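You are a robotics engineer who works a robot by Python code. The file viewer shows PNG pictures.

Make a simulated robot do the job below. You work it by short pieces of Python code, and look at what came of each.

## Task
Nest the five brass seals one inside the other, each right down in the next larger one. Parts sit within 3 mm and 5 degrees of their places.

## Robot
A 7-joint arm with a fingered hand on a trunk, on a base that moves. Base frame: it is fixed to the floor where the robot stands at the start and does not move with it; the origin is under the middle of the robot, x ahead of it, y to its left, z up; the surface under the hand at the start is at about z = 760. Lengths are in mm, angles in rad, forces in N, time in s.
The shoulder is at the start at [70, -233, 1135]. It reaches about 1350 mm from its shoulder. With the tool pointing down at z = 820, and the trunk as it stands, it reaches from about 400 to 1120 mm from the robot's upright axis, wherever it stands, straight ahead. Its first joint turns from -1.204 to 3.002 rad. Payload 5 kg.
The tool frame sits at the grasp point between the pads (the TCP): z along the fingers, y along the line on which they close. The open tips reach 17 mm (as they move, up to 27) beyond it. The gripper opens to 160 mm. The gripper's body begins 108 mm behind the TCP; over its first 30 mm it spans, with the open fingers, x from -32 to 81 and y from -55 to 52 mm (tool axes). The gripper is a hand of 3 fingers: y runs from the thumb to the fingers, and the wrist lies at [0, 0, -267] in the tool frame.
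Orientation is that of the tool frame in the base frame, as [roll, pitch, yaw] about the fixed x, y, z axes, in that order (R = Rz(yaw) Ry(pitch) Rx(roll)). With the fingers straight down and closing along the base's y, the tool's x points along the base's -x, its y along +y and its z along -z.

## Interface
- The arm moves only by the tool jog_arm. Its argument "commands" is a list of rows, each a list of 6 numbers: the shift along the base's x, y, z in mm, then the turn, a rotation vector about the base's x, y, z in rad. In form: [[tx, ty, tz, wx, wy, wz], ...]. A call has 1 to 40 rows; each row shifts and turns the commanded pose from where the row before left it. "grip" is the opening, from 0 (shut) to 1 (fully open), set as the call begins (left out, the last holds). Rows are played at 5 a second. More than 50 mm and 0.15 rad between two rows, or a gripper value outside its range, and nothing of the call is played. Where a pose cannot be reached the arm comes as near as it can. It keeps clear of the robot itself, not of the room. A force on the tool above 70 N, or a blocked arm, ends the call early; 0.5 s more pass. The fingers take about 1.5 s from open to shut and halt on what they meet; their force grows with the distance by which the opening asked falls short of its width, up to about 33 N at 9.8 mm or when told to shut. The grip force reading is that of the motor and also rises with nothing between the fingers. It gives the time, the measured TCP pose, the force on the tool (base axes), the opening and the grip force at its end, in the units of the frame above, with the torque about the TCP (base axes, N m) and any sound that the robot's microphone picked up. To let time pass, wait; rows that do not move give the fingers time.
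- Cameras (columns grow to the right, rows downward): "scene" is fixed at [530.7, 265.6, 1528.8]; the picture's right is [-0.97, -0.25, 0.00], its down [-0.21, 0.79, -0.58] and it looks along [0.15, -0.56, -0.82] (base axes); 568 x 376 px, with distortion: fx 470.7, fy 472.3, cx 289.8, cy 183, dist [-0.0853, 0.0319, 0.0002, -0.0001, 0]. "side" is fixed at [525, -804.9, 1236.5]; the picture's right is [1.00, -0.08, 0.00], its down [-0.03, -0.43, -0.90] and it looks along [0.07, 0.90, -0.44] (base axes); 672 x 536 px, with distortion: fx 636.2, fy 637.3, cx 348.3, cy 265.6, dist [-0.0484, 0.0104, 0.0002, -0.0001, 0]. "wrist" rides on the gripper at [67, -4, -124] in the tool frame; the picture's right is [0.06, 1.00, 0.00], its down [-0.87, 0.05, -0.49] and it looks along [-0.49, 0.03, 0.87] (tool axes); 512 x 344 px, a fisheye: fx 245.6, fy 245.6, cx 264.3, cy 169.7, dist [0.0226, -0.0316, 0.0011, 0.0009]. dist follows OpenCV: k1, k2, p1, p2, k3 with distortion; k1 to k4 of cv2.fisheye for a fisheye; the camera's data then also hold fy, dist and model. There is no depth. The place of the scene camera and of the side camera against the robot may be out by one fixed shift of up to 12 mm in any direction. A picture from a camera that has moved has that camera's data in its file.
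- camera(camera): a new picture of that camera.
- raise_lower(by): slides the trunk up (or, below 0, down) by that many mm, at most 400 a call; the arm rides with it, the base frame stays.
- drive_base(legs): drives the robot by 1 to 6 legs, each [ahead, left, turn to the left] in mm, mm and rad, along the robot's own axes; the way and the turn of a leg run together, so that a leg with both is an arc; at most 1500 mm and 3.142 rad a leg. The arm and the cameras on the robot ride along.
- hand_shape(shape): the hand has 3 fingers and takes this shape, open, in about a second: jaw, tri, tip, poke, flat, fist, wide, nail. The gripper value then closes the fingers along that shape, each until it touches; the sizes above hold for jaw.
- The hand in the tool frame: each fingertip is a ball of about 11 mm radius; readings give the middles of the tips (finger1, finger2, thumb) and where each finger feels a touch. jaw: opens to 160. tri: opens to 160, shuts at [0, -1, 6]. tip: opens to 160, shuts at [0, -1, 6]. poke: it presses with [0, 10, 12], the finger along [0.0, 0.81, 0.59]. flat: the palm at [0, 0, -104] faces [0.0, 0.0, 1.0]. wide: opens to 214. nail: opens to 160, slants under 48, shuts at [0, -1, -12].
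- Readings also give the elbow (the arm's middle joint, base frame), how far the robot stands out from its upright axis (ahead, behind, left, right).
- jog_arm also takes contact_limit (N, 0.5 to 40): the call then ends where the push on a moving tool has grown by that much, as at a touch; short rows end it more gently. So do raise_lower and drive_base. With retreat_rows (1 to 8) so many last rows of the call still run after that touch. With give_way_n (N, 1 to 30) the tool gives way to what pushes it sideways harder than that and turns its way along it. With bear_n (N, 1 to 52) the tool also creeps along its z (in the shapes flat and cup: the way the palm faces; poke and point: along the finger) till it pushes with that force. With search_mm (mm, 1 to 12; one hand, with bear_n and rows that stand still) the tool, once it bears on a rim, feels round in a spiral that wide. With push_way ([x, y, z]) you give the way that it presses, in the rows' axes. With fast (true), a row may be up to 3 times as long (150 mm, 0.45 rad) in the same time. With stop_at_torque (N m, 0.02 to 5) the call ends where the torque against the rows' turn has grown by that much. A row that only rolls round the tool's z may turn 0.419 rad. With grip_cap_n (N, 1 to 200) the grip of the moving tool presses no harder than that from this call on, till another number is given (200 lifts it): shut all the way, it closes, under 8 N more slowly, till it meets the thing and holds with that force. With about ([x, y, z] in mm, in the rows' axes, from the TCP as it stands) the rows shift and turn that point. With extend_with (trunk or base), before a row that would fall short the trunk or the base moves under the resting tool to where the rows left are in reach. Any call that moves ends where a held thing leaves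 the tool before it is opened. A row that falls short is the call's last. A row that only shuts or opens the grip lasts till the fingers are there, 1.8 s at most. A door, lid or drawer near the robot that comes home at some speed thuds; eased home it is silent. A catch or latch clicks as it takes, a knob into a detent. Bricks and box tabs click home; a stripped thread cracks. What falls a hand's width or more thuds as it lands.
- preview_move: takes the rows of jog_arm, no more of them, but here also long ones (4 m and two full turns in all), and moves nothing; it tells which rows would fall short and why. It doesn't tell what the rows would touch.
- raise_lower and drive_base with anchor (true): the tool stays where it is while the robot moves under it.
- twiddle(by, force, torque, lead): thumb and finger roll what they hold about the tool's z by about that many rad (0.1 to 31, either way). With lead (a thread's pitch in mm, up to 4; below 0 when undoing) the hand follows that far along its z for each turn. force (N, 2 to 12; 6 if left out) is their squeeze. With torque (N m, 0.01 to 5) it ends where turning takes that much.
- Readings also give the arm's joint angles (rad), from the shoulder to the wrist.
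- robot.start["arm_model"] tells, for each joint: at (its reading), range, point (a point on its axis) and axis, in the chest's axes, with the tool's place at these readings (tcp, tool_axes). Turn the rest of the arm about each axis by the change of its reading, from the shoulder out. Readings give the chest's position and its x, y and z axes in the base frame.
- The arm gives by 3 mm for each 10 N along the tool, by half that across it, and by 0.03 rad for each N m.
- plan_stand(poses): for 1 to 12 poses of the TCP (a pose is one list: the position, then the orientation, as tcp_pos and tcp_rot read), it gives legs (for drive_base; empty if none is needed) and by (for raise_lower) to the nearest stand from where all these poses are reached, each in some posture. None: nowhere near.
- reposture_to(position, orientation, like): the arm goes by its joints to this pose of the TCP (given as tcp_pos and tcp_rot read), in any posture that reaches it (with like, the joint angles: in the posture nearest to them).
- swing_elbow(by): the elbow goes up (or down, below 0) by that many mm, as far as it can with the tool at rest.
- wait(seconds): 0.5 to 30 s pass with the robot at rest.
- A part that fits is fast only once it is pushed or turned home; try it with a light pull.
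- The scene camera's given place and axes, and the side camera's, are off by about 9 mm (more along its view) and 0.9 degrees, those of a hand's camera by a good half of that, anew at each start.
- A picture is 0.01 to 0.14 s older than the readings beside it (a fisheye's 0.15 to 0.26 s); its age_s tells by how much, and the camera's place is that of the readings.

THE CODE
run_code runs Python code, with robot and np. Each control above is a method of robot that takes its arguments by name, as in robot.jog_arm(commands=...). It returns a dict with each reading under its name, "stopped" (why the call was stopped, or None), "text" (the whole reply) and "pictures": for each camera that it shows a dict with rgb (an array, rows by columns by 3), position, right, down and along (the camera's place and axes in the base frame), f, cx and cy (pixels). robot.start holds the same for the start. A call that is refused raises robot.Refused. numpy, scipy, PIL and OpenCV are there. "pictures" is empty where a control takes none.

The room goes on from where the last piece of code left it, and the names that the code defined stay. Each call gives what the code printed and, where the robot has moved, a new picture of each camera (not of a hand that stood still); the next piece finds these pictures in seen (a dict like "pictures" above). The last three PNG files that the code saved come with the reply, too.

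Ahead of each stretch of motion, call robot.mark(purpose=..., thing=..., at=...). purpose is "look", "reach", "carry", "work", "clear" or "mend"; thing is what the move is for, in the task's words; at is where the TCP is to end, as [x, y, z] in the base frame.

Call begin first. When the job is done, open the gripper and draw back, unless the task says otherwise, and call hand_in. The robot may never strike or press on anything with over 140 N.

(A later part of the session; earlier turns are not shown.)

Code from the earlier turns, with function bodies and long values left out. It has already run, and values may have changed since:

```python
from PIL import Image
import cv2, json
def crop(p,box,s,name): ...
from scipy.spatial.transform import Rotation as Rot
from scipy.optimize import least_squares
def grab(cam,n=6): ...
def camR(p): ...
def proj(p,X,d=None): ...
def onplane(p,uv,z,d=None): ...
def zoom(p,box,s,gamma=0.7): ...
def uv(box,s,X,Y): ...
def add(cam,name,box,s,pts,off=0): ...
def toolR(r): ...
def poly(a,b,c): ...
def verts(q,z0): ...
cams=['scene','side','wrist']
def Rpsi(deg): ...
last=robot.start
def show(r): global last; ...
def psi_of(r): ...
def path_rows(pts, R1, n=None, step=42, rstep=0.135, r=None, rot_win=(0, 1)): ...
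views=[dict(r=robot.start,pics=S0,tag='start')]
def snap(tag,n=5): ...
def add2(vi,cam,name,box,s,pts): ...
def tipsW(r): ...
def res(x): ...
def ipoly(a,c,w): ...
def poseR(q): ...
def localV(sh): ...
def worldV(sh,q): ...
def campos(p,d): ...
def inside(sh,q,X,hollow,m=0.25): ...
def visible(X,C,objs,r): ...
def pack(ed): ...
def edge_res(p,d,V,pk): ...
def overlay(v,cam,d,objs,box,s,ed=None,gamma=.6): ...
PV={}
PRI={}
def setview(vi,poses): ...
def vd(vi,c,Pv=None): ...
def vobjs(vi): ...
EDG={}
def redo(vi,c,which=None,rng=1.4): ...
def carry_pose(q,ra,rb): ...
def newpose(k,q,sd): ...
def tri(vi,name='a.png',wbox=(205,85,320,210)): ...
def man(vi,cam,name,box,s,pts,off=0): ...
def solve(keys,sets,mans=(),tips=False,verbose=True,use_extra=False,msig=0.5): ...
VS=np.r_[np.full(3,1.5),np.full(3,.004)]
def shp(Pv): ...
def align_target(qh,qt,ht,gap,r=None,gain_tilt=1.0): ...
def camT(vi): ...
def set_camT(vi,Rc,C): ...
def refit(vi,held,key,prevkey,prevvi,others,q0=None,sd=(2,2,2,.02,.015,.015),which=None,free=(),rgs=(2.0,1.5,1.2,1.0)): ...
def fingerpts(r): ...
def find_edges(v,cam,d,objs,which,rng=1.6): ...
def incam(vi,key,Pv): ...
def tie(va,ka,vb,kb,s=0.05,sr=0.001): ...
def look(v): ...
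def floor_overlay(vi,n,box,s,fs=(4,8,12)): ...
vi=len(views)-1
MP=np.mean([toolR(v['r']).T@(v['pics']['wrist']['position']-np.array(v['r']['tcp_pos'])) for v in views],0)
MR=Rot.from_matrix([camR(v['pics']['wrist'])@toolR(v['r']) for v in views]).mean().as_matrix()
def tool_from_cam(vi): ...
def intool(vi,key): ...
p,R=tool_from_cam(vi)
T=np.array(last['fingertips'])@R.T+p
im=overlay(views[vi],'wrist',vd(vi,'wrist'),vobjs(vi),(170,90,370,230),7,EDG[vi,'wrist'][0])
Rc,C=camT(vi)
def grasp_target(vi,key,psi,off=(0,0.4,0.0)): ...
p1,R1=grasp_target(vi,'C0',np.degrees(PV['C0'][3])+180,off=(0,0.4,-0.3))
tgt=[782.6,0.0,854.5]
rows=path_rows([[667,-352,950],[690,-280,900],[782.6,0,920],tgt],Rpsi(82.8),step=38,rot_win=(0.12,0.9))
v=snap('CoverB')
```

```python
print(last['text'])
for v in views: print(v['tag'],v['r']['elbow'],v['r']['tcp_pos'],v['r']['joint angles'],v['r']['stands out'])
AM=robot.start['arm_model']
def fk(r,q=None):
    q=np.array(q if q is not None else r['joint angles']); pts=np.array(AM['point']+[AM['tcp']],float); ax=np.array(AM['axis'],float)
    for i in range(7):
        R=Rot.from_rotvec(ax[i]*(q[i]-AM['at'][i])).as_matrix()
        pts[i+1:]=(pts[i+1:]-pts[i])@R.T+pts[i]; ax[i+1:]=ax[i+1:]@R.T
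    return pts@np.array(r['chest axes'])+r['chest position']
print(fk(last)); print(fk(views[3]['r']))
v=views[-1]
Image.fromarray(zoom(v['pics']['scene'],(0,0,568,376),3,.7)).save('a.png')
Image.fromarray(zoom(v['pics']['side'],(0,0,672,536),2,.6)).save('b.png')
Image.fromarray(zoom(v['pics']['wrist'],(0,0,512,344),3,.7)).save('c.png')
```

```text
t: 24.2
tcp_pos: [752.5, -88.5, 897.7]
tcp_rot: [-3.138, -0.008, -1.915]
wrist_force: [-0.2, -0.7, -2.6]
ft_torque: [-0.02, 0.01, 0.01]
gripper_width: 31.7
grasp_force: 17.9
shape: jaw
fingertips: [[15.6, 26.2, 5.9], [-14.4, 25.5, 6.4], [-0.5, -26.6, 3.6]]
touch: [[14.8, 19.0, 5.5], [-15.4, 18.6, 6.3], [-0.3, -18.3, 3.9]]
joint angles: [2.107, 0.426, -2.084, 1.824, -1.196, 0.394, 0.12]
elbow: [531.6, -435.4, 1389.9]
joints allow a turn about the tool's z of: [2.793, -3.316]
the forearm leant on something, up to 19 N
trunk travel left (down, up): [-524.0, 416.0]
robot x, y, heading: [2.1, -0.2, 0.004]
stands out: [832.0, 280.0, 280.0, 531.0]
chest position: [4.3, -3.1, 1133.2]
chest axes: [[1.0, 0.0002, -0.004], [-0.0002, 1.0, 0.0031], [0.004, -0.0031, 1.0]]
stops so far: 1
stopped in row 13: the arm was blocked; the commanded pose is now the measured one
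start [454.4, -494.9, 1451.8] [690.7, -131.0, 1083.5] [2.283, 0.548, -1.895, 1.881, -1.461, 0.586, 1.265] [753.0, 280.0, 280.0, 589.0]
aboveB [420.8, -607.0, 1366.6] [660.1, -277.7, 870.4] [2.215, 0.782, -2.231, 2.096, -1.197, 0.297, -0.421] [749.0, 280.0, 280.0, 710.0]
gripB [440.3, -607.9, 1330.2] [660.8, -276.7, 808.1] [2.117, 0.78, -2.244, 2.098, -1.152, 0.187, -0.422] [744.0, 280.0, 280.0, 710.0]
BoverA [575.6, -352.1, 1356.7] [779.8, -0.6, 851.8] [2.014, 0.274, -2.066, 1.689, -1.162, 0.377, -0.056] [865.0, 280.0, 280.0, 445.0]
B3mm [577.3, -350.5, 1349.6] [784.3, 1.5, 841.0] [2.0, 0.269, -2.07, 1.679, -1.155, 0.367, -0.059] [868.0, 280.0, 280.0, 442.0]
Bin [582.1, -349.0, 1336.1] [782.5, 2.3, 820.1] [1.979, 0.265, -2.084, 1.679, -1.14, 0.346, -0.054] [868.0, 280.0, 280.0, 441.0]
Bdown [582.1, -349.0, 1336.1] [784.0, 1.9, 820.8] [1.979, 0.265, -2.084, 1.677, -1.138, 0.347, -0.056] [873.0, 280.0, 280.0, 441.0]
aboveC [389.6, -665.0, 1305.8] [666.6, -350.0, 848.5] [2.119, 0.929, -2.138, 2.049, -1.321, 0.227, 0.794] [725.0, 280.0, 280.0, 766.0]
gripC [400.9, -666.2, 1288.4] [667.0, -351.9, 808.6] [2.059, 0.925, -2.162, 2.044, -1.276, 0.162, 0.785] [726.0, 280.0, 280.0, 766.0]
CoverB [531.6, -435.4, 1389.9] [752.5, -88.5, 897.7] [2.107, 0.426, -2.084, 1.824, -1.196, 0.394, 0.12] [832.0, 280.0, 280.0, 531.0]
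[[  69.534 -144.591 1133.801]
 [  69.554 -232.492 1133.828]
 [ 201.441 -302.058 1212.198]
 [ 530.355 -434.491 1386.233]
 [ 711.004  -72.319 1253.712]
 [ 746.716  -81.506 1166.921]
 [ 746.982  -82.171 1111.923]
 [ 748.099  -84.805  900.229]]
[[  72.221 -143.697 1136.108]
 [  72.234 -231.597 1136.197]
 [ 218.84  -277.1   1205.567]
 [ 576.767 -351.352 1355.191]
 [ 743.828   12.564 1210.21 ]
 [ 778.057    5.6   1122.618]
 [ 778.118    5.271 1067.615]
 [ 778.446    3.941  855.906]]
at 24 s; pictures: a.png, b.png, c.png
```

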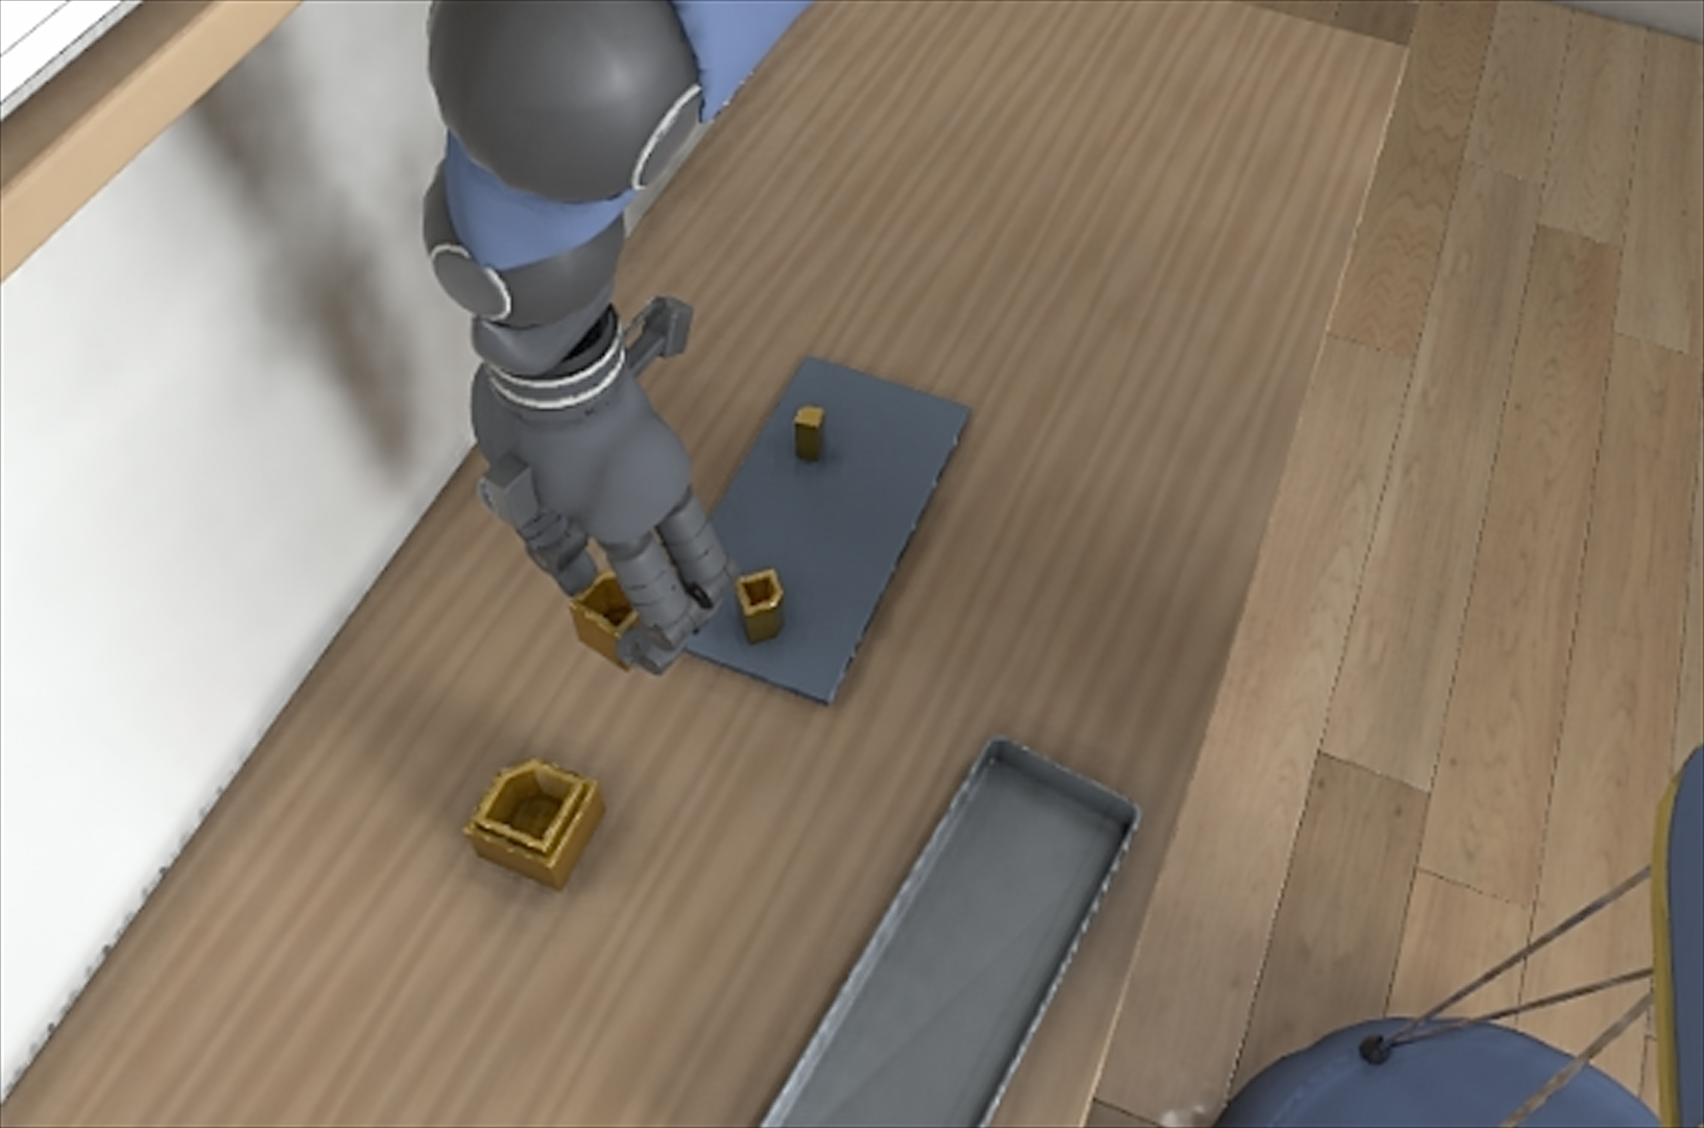

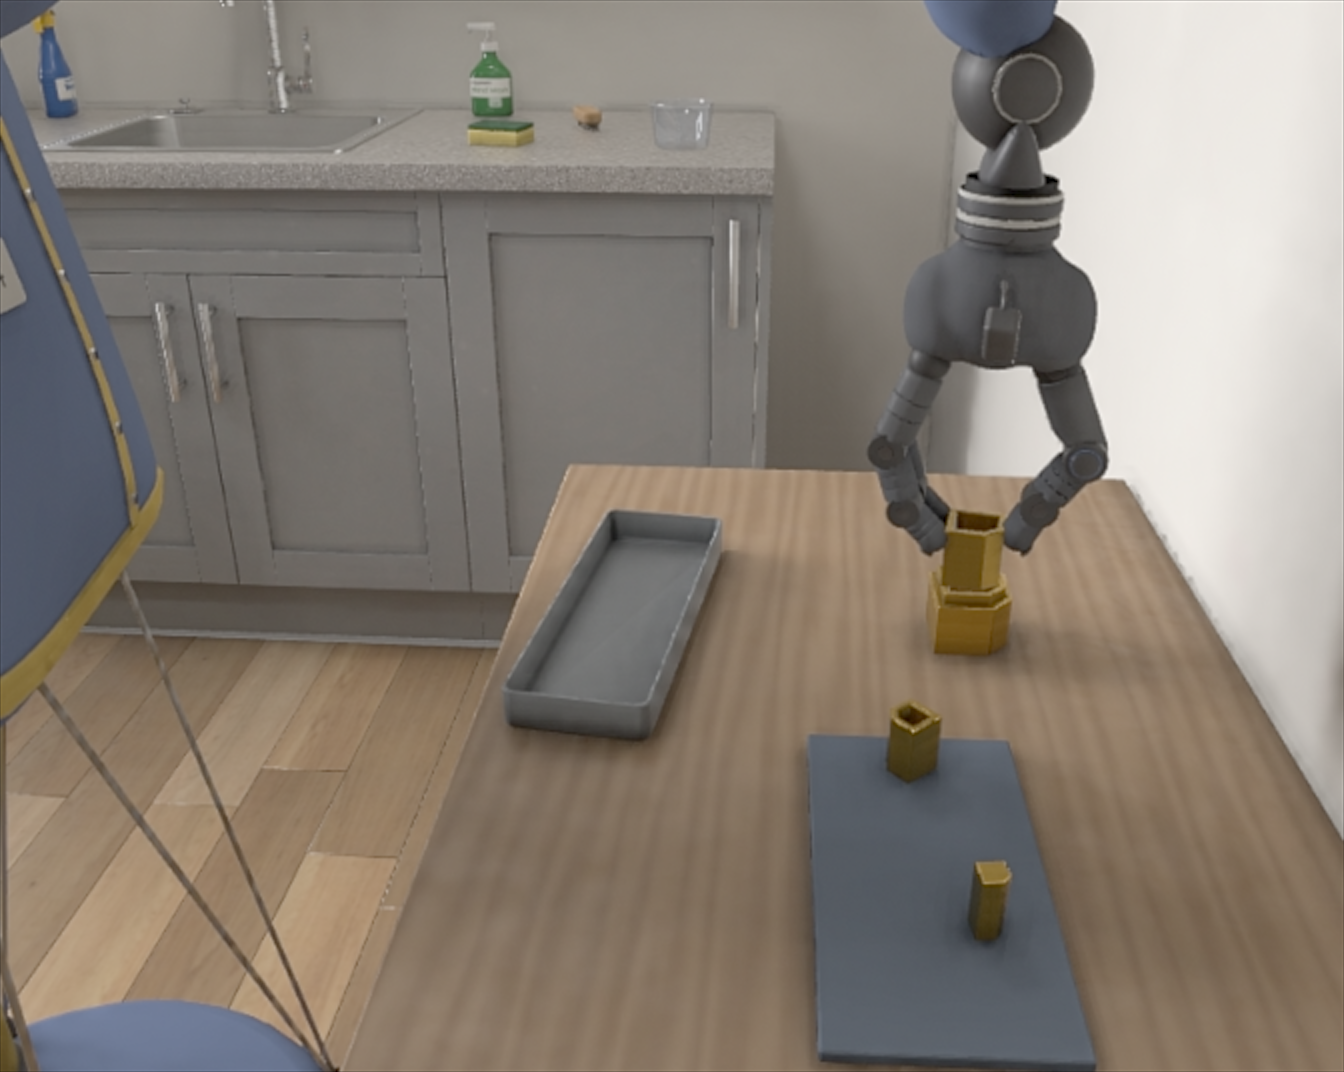

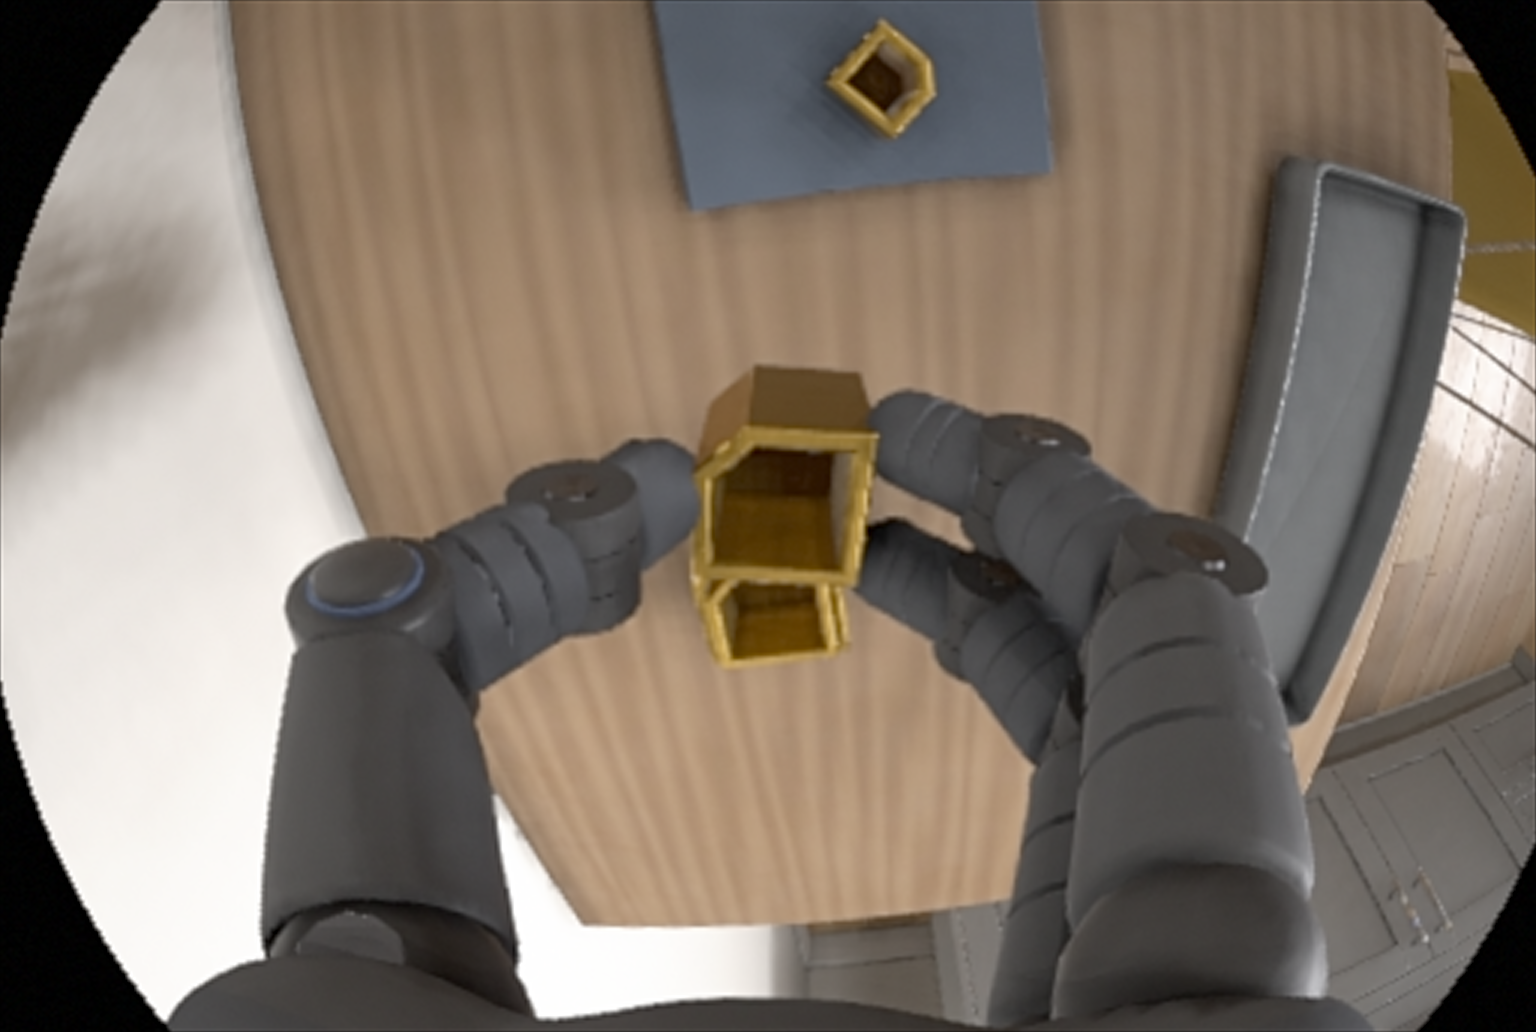

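```python
ps=views[-1]['pics']['scene']; pd_=views[-1]['pics']['side']
for u in [(0,368),(80,262),(157,150)]: print('table edge scene',onplane(ps,u,763,PV['cam_scene']))
for u in [(563,240),(671,420)]: print('table edge side',onplane(pd_,u,763,PV['cam_side']))
for z in (1150,1200,1250,1300,1350):
    a=onplane(ps,(0,93),z,PV['cam_scene']); b=onplane(ps,(100,0),z,PV['cam_scene'])
    print(z,a,b,np.degrees(np.arctan2(*(a-b)[:2])),proj(pd_,[a,b],PV['cam_side']).round())
C=campos(ps,PV['cam_scene']); a=onplane(ps,(0,93),1250,PV['cam_scene']); b=onplane(ps,(100,0),1250,PV['cam_scene'])
nn=np.cross(a-C,b-C); nn/=np.linalg.norm(nn); print(nn)
for v in views:
    F=fk(v['r']); print(v['tag'],'wrist',F[4].round(),'dist to plane',((F[3:6]-C)@nn).round())
Image.fromarray(np.hstack([zoom(views[0]['pics']['scene'],(0,0,200,160),4,1.3),zoom(views[3]['pics']['scene'],(0,0,200,160),4,1.3)])).save('a.png')
Image.fromarray(np.hstack([zoom(views[k]['pics']['side'],(472,0,672,400),2,2.5) for k in (0,1,3,9)])).save('b.png')
```

```text
table edge scene [1005.694  225.04   763.   ]
table edge scene [969.813  21.434 763.   ]
table edge scene [ 938.691 -253.825  763.   ]
table edge side [1012.277  271.394  763.   ]
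table edge side [ 940.89  -248.482  763.   ]
1150 [ 948.546  -18.88  1150.   ] [ 921.333 -214.827 1150.   ] 7.906554841930035 [[649.  47.]
 [724.  74.]]
1200 [ 894.028   19.314 1200.   ] [ 870.331 -151.318 1200.   ] 7.906554842369509 [[600.   1.]
 [651.  12.]]
1250 [ 839.511   57.508 1250.   ] [ 819.329  -87.81  1250.   ] 7.906554841918681 [[552. -44.]
 [584. -44.]]
1300 [ 784.993   95.702 1300.   ] [ 768.327  -24.301 1300.   ] 7.9065548419188 [[504. -87.]
 [522. -95.]]
1350 [ 730.475  133.896 1350.   ] [ 717.325   39.208 1350.   ] 7.906554842024187 [[ 458. -130.]
 [ 466. -140.]]
[-0.639  0.089 -0.764]
start wrist [ 637. -112. 1433.] dist to plane [ 42. -26.   1.]
aboveB wrist [ 631. -266. 1231.] dist to plane [119. 119. 170.]
gripB wrist [ 638. -267. 1171.] dist to plane [132. 161. 220.]
BoverA wrist [ 744.   13. 1210.] dist to plane [ 51.  88. 132.]
B3mm wrist [ 748.   14. 1200.] dist to plane [ 54.  93. 138.]
Bin wrist [ 750.   12. 1179.] dist to plane [ 61. 107. 155.]
Bdown wrist [ 750.   12. 1180.] dist to plane [ 61. 107. 154.]
aboveC wrist [ 643. -337. 1212.] dist to plane [183. 119. 177.]
gripC wrist [ 649. -340. 1171.] dist to plane [188. 147. 208.]
CoverB wrist [ 711.  -72. 1254.] dist to plane [ 50.  68. 110.]
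at 24 s; pictures: a.png, b.png
```

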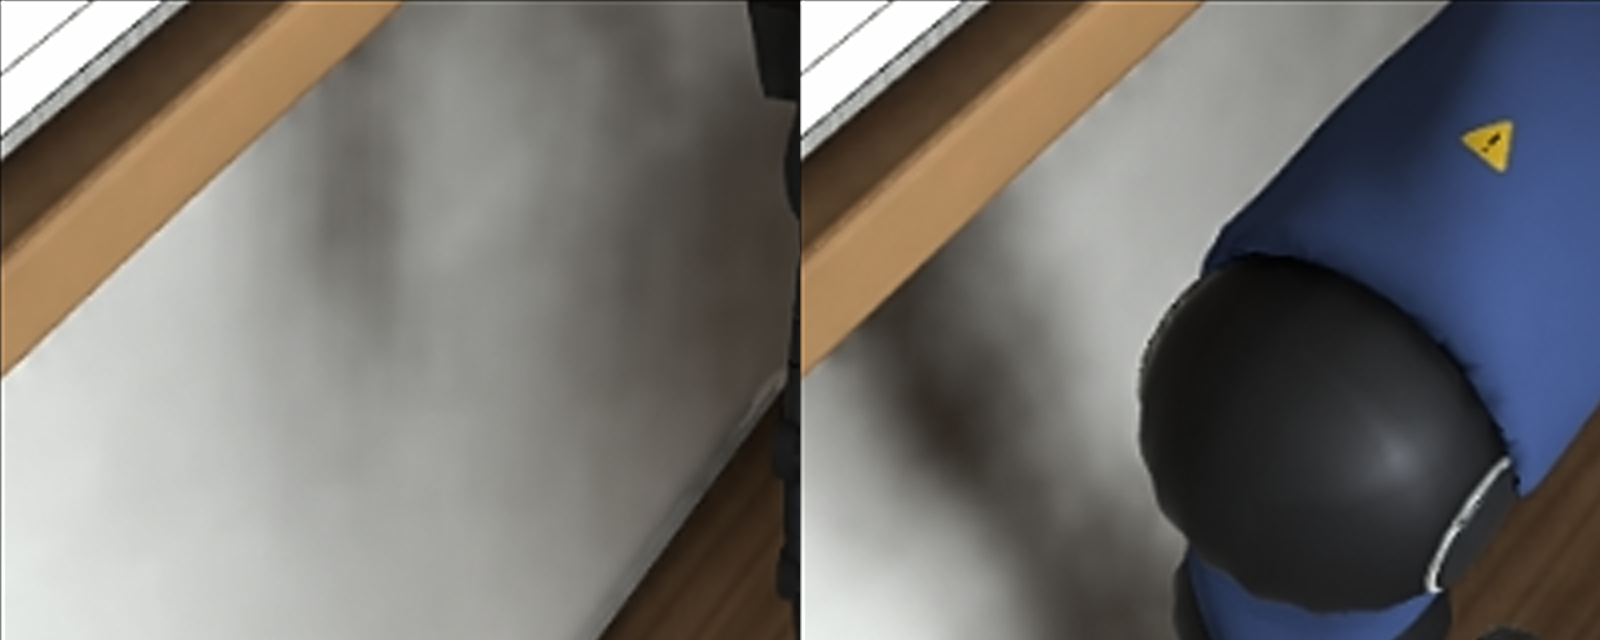

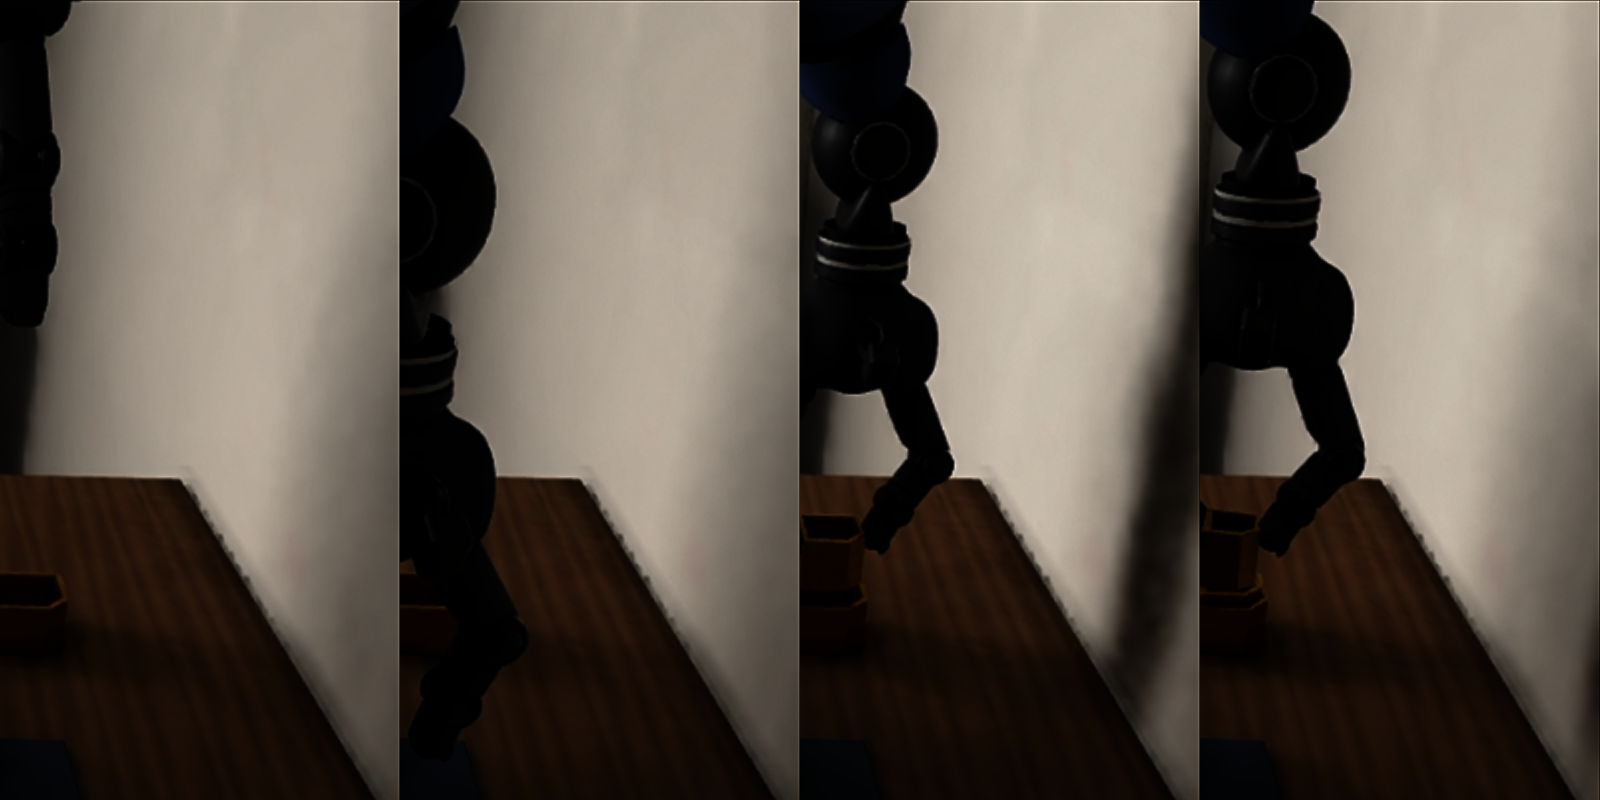

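```python
def segline(F,ze):
    a=onplane(ps,(0,93),ze,PV['cam_scene']); b=onplane(ps,(100,0),ze,PV['cam_scene']); e=(a-b)/np.linalg.norm(a-b); nx=np.array([e[1],-e[0],0])
    X=F[3]+np.linspace(0,1,60)[:,None]*(F[4]-F[3])
    dx=np.maximum(-(X-a)@nx,0); dz=np.maximum(np.maximum(ze-X[:,2],X[:,2]-ze-20),0)
    return np.hypot(dx,dz).min()
Fc=fk(last)
for ze in (1260,1280,1300,1320,1340):
    r0=segline(Fc,ze); F3=fk(views[3]['r'])
    print(ze,'r',round(r0),'start',round(segline(fk(views[0]['r']),ze)-r0),[ (z,round(segline(F3+[3,1,z-852],ze)-r0)) for z in (852,860,868,876)])
```

```text
1260 r 98 start 128 [(852, -9), (860, -13), (868, -17), (876, -20)]
1280 r 78 start 116 [(852, 4), (860, -1), (868, -6), (876, -11)]
1300 r 68 start 96 [(852, 8), (860, 3), (868, -2), (876, -7)]
1320 r 65 start 68 [(852, 5), (860, 0), (868, -5), (876, -10)]
1340 r 62 start 40 [(852, 2), (860, -3), (868, -8), (876, -13)]
at 24 s; pictures: none, as the robot has not moved
```

```python
def fkR(r,q):
    q=np.array(q); pts=np.array(AM['point']+[AM['tcp']],float); ax=np.array(AM['axis'],float); T=np.array(AM['tool_axes'],float)
    for i in range(7):
        R=Rot.from_rotvec(ax[i]*(q[i]-AM['at'][i])).as_matrix()
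        pts[i+1:]=(pts[i+1:]-pts[i])@R.T+pts[i]; ax[i+1:]=ax[i+1:]@R.T; T=T@R.T
    A=np.array(r['chest axes']); return pts@A+r['chest position'],(T@A).T
def ik(r,pos,R,ez,q0,dz=0):
    def f(q):
        F,T=fkR(r,q); F=F+[0,0,dz]
        return np.r_[F[7]-pos,300*Rot.from_matrix(T@R.T).as_rotvec(),F[3,2]-ez]
    s=least_squares(f,q0); return s.x,fkR(r,s.x)[0]+[0,0,dz],s.cost
r3=views[3]['r']
for dz in (0,-100):
  for ez in (1365,1330,1290,1250,1210,1170):
    q,F,c=ik(r3,np.array([781,4,874.]),Rpsi(82.6),ez,r3['joint angles'],dz)
    print(dz,ez,q.round(2),F[3].round(),F[4].round(),round(c,2),[round(segline(F,ze)-segline(Fc,ze)) for ze in (1280,1300,1320,1340)])
print(AM['range'])
```

```text
0 1365 [ 2.03  0.28 -2.06  1.68 -1.17  0.4  -0.06] [ 572. -353. 1365.] [ 745.   11. 1228.] 0.0 [-5, 1, -1, -2]
0 1330 [ 1.96  0.31 -1.95  1.67 -1.28  0.34 -0.1 ] [ 583. -367. 1330.] [ 750.   11. 1230.] 0.0 [-10, 0, 2, 4]
0 1290 [ 1.88  0.33 -1.82  1.65 -1.4   0.28 -0.13] [ 593. -378. 1290.] [ 756.   11. 1231.] 0.0 [-15, 0, 9, 19]
0 1250 [ 1.79  0.34 -1.69  1.63 -1.51  0.2  -0.16] [ 602. -385. 1250.] [ 763.    9. 1233.] 0.0 [-20, -1, 18, 37]
0 1210 [ 1.71  0.35 -1.57  1.61 -1.62  0.13 -0.18] [ 609. -386. 1210.] [ 769.    8. 1234.] 0.0 [-25, -2, 21, 44]
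0 1170 [ 1.62  0.34 -1.44  1.59 -1.72  0.05 -0.19] [ 613. -383. 1170.] [ 776.    6. 1235.] 0.0 [-29, -3, 20, 43]
-100 1365 [ 2.25  0.23 -2.18  1.67 -1.07  0.61 -0.04] [ 519. -328. 1365.] [ 728.   13. 1218.] 0.0 [14, 23, 24, 26]
-100 1330 [ 2.17  0.27 -2.06  1.66 -1.21  0.54 -0.1 ] [ 538. -348. 1330.] [ 733.   15. 1221.] 0.0 [8, 18, 23, 28]
-100 1290 [ 2.08  0.3  -1.92  1.63 -1.35  0.47 -0.14] [ 557. -364. 1290.] [ 740.   15. 1225.] 0.0 [1, 14, 24, 34]
-100 1250 [ 1.99  0.32 -1.78  1.61 -1.48  0.39 -0.17] [ 573. -374. 1250.] [ 747.   15. 1228.] 0.0 [-6, 9, 26, 44]
-100 1210 [ 1.9   0.33 -1.65  1.59 -1.59  0.31 -0.19] [ 587. -378. 1210.] [ 753.   13. 1230.] 0.0 [-12, 4, 24, 47]
-100 1170 [ 1.82  0.33 -1.52  1.57 -1.7   0.23 -0.21] [ 599. -378. 1170.] [ 760.   11. 1232.] 0.0 [-19, 0, 22, 45]
[[-1.15192, 2.96706], [-0.40143, 2.56563], [-2.56563, 2.56563], [0.03491, 2.51327], [-1.46608, 1.46608], [-2.00713, 2.00713], [-3.00197, 3.00197]]
at 24 s; pictures: none, as the robot has not moved
```

```python
for dz,ezs in ((-130,(1330,1305,1280)),(-180,(1300,1275,1250)),(-230,(1270,1245,1220))):
  for ez in ezs:
    q,F,c=ik(r3,np.array([781,4,874.]),Rpsi(82.6),ez,r3['joint angles'],dz)
    print(dz,ez,q.round(2),F[3].round(),F[4].round(),round(c,2),[round(segline(F,ze)-segline(Fc,ze)) for ze in (1280,1300,1320,1340)])
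for u in [(568,245),(553,285),(553,376)]:
    print(u,[onplane(ps,u,z,PV['cam_scene']).round() for z in (900,1000,1100)])
print([onplane(ps,u,763,PV['cam_scene']).round() for u in [(363,376),(410,200)]])
```

```text
-130 1330 [ 2.23  0.25 -2.1   1.65 -1.18  0.61 -0.1 ] [ 520. -338. 1330.] [ 728.   16. 1218.] 0.0 [14, 25, 30, 36]
-130 1305 [ 2.18  0.27 -2.01  1.63 -1.28  0.56 -0.13] [ 534. -350. 1305.] [ 732.   17. 1221.] 0.0 [10, 21, 30, 38]
-130 1280 [ 2.12  0.29 -1.92  1.62 -1.36  0.51 -0.16] [ 547. -360. 1280.] [ 737.   17. 1223.] 0.0 [5, 17, 29, 42]
-180 1300 [ 2.28  0.24 -2.08  1.61 -1.24  0.67 -0.14] [ 506. -335. 1300.] [ 725.   20. 1215.] 0.0 [19, 30, 40, 50]
-180 1275 [ 2.22  0.27 -1.98  1.59 -1.34  0.61 -0.18] [ 522. -347. 1275.] [ 729.   20. 1218.] 0.0 [14, 25, 38, 52]
-180 1250 [ 2.16  0.29 -1.89  1.57 -1.43  0.56 -0.21] [ 536. -356. 1250.] [ 734.   20. 1221.] 0.0 [9, 21, 35, 53]
-230 1270 [ 2.32  0.23 -2.06  1.55 -1.3   0.73 -0.2 ] [ 491. -328. 1270.] [ 722.   25. 1211.] 0.0 [25, 35, 47, 62]
-230 1245 [ 2.26  0.26 -1.96  1.54 -1.41  0.67 -0.24] [ 509. -340. 1245.] [ 727.   25. 1215.] 0.0 [19, 30, 43, 61]
-230 1220 [ 2.2   0.27 -1.87  1.52 -1.5   0.6  -0.27] [ 525. -348. 1220.] [ 732.   25. 1218.] 0.0 [13, 24, 38, 59]
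(568, 245) [array([ 175., -155.,  900.]), array([ 230.,  -87., 1000.]), array([ 286.,  -19., 1100.])]
(553, 285) [array([203., -79., 900.]), array([ 254.,  -23., 1000.]), array([ 305.,   32., 1100.])]
(553, 376) [array([209.,  55., 900.]), array([ 259.,   90., 1000.]), array([ 309.,  125., 1100.])]
[array([443.,  82., 763.]), array([ 409., -270.,  763.])]
at 24 s; pictures: none, as the robot has not moved
```

```python
robot.mark(purpose="mend",thing="third brass seal",at=last['tcp_pos'])
show(robot.raise_lower(by=-160,anchor=True)); print(last['elbow'],last['stopped'])
F=fk(last); print(F[3:5],[round(segline(F,ze)-segline(Fc,ze)) for ze in (1280,1300,1320,1340)])
```

```text
t: 27.1
tcp_pos: [752.8, -90.3, 898.6]
tcp_rot: [-3.137, -0.006, -1.921]
wrist_force: [0.1, -0.2, -1.7]
ft_torque: [0.01, 0.02, 0.01]
gripper_width: 31.7
grasp_force: 17.8
shape: jaw
fingertips: [[15.6, 26.2, 5.9], [-14.4, 25.5, 6.4], [-0.5, -26.6, 3.6]]
touch: [[15.0, 17.5, 5.8], [-14.9, 18.3, 5.2], [0.0, -18.0, 3.7]]
joint angles: [2.288, 0.412, -2.035, 1.738, -1.332, 0.606, 0.023]
the forearm leant on something, up to 11 N
robot x, y, heading: [2.2, -0.2, 0.004]
chest position: [4.5, -3.4, 975.1]
stops so far: 1
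psi 69.94 z axis [ 0.002 -0.007 -1.   ]
[479.9, -426.0, 1312.0] None
[[ 479.031 -426.682 1309.947]
 [ 695.336  -65.404 1246.276]] [18, 17, 20, 32]
at 27 s; pictures: scene, wrist, side
```

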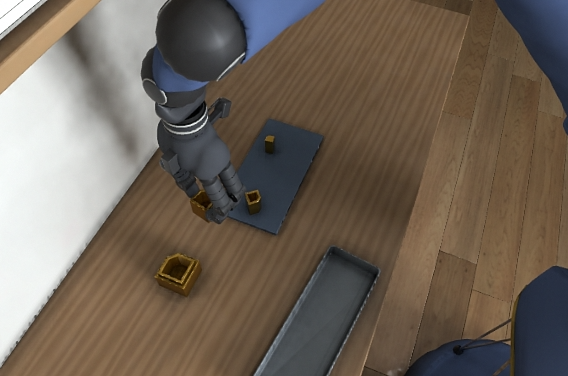

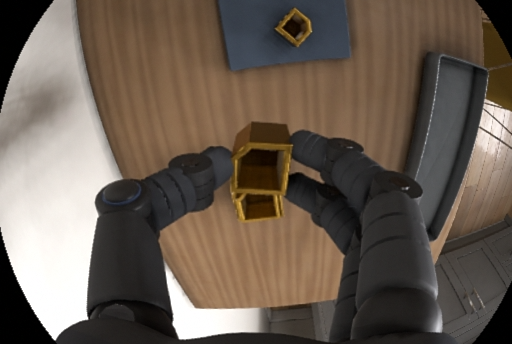

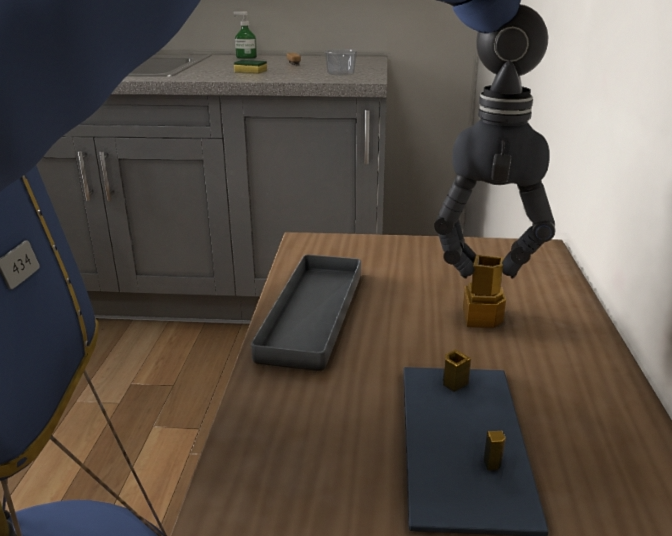

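```python
show(robot.wait(seconds=0.5))
```

```text
t: 27.6
tcp_pos: [752.7, -90.2, 898.2]
tcp_rot: [-3.137, -0.006, -1.921]
wrist_force: [-0.5, 1.0, -2.4]
mean force: [-0.28, 0.23, -2.06]
ft_torque: [-0.02, 0.01, 0.01]
gripper_width: 31.7
grasp_force: 18.0
shape: jaw
fingertips: [[15.6, 26.2, 5.9], [-14.4, 25.5, 6.4], [-0.5, -26.6, 3.6]]
touch: [[14.4, 17.9, 6.0], [-15.3, 18.2, 5.4], [-0.3, -18.6, 4.1]]
joint angles: [2.288, 0.412, -2.035, 1.738, -1.332, 0.606, 0.023]
robot x, y, heading: [2.2, -0.2, 0.004]
chest position: [4.5, -3.4, 975.1]
stops so far: 1
psi 69.94 z axis [ 0.002 -0.007 -1.   ]
at 28 s; pictures: scene, wrist, side
```

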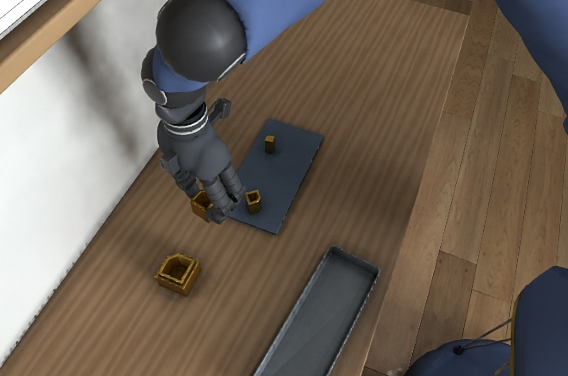

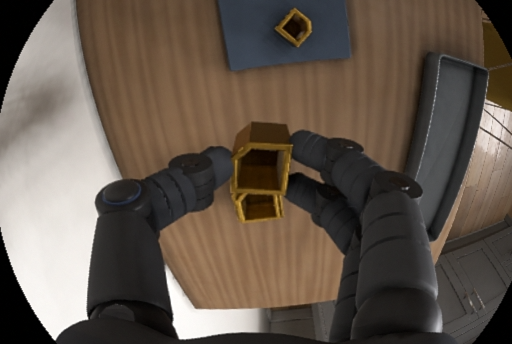

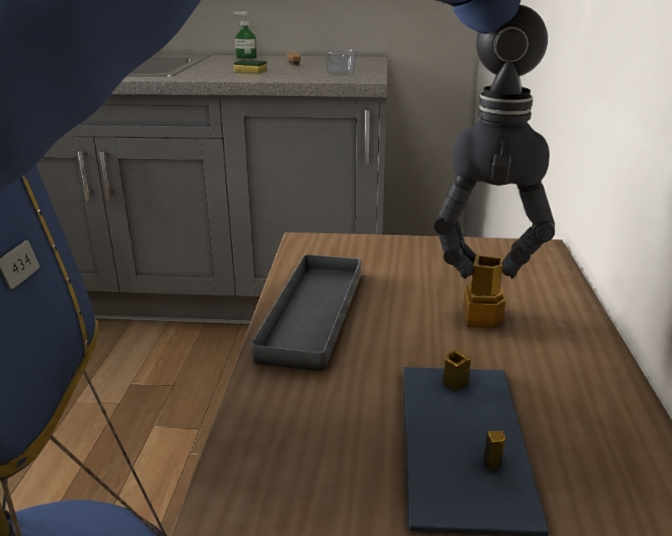

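```python
tgt=[782.4,-0.3,854.0]
robot.mark(purpose="carry",thing="third brass seal",at=tgt)
rows=path_rows([[760,-65,858],tgt],Rpsi(82.8),step=22)
show(robot.jog_arm(commands=rows)); print(last['elbow'])
F=fk(last); print(F[3:5],[round(segline(F,ze)-segline(Fc,ze)) for ze in (1280,1300,1320,1340)])
v=snap('CoverB2'); look(v); print(len(views)-1)
```

```text
t: 29.5
tcp_pos: [783.7, 0.7, 852.8]
tcp_rot: [-3.14, 0.002, -1.699]
wrist_force: [-0.4, -0.1, -1.6]
ft_torque: [0.04, -0.02, 0.0]
gripper_width: 31.7
grasp_force: 17.7
shape: jaw
fingertips: [[15.6, 26.2, 5.9], [-14.4, 25.5, 6.4], [-0.5, -26.6, 3.6]]
touch: [[15.2, 18.8, 5.8], [-15.2, 17.2, 6.1], [-0.2, -17.9, 3.7]]
joint angles: [2.239, 0.251, -2.082, 1.641, -1.204, 0.613, -0.106]
joints allow a turn about the tool's z of: [3.142, -3.142]
robot x, y, heading: [2.2, -0.2, 0.004]
chest position: [5.0, -2.9, 973.1]
stops so far: 1
psi 82.65 z axis [ 0.002  0.002 -1.   ]
[514.5, -343.5, 1301.0]
[[ 515.303 -339.639 1301.27 ]
 [ 722.613   18.065 1199.124]] [32, 44, 51, 58]
10
at 29 s; pictures: scene, wrist, side, a.png, b.png
```

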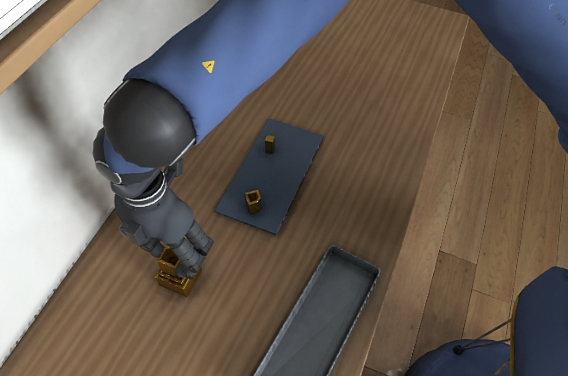

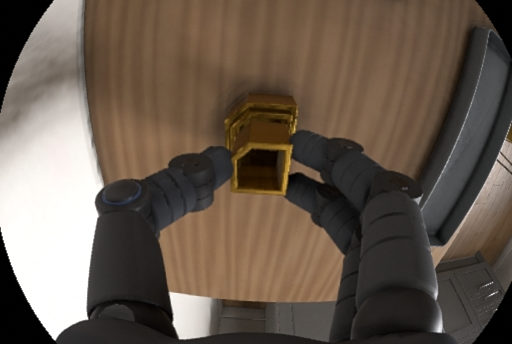

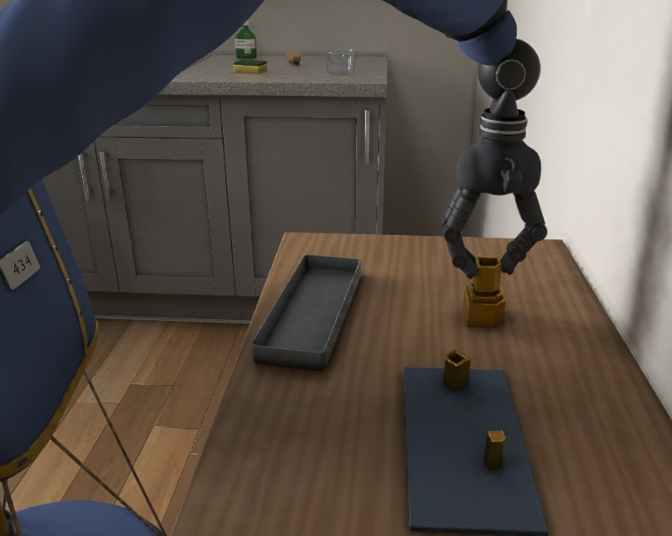

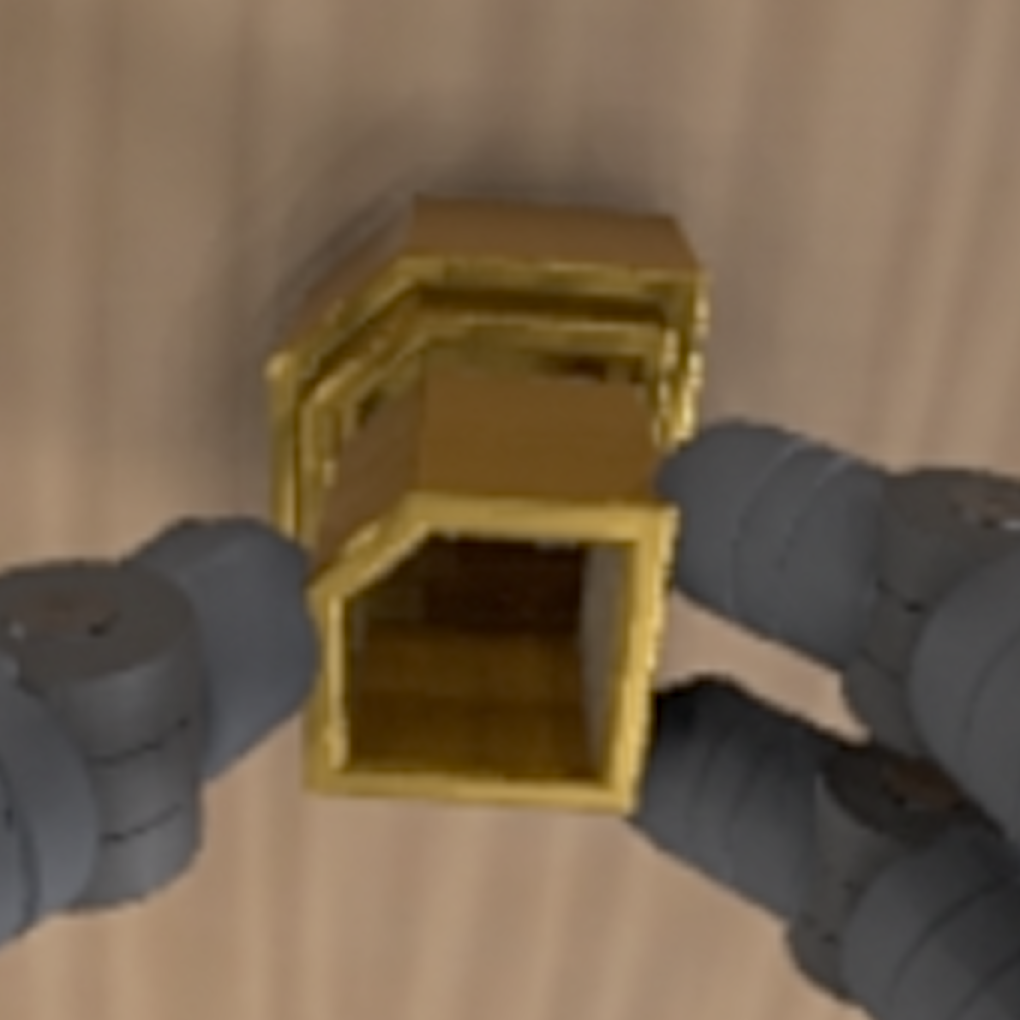

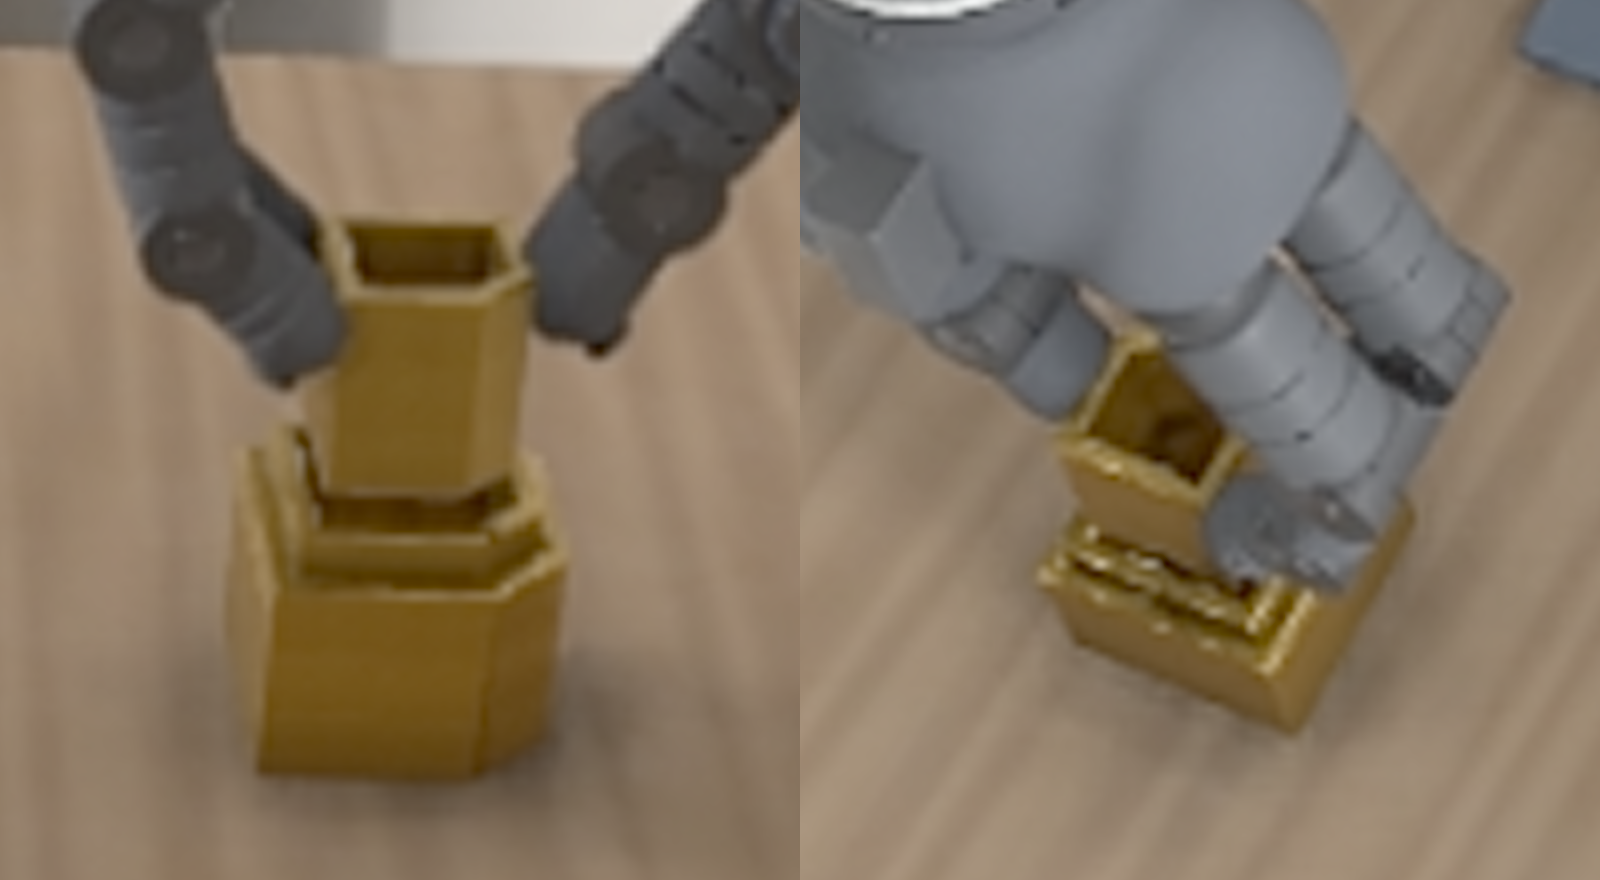

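```python
# nested seal lies flat on the floor: refit level
PRI['B4']=(PV['A0']+[0,0,8,0,0,0],np.array([1,1,1,.02,1e-4,1e-4])); solve(['B4','v6'],[(6,c) for c in cams],mans=[6],verbose=False); print(PV['B4']-PV['A0'])
vi=10
newpose('C2',PV['A0']+[0,1,52,0,0,0],[4,4,4,.03,.02,.02]); setview(vi,dict(A='A0',B='B4',C='C2')); PRI['v10']=(np.zeros(6),VS)
man(vi,'wrist','A',(180,60),6,{0:(403,253),1:(266,368),4:(710,268),5:(417,196),9:(676,217)})
man(vi,'wrist','B',(180,60),6,{0:(417,308),1:(301,407),4:(677,325)})
man(vi,'wrist','C',(180,60),6,{0:(412,492),1:(309,590),2:(304,792),3:(634,812),4:(678,505),5:(428,371),9:(638,386)})
man(vi,'side','C',(435,230),8,{0:(484,303),1:(530,272),2:(503,219),3:(325,217),4:(345,300),9:(331,490),5:(473,497)})
man(vi,'scene','C',(125,205),8,{2:(1057,446),3:(1205,505),7:(1088,518)},800)
solve(['C2','v10'],[],mans=[vi],verbose=True)
for it,rg in enumerate([1.4,1.2,1.0]):
    for c in cams: redo(vi,c,'ABC',rg)
    solve(['C2','v10'],[(vi,c) for c in cams],mans=[vi],verbose=it==2)
print(PV['C2'][:3]-PV['B4'][:3]-[0,0,38.1],np.degrees(PV['C2'][3:]-PV['B4'][3:]), intool(vi,'C2'))
tri(vi)
```

```text
[-0.312  0.33   7.907  0.001 -0.     0.   ]
C2 [781.807   0.243 815.921] yaw,tilts [-97.305  -0.108  -1.116] sd [0.24 0.3  0.31] [0.35 0.41 0.38]
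v10 [ 0.243 -0.314 -0.981 -0.002 -0.001 -0.004] sd [0.575 0.577 0.61  0.003 0.003 0.003]
rms 0.9807735086449683 62
C2 [781.675   0.166 815.861] yaw,tilts [-97.27   -0.459  -1.001] sd [0.17 0.13 0.15] [0.26 0.2  0.29]
v10 [ 0.235 -0.695 -1.934  0.002 -0.002 -0.001] sd [0.489 0.412 0.277 0.002 0.003 0.002]
rms 0.6778945161308201 549
[-0.123  0.21   6.969] [ 0.091 -0.459 -1.001] (array([-0.1  , -0.135, 38.419]), array([-0.525,  0.58 ,  0.429]), np.float64(-0.05211705564930023))
at 29 s; pictures: a.png, b.png
```

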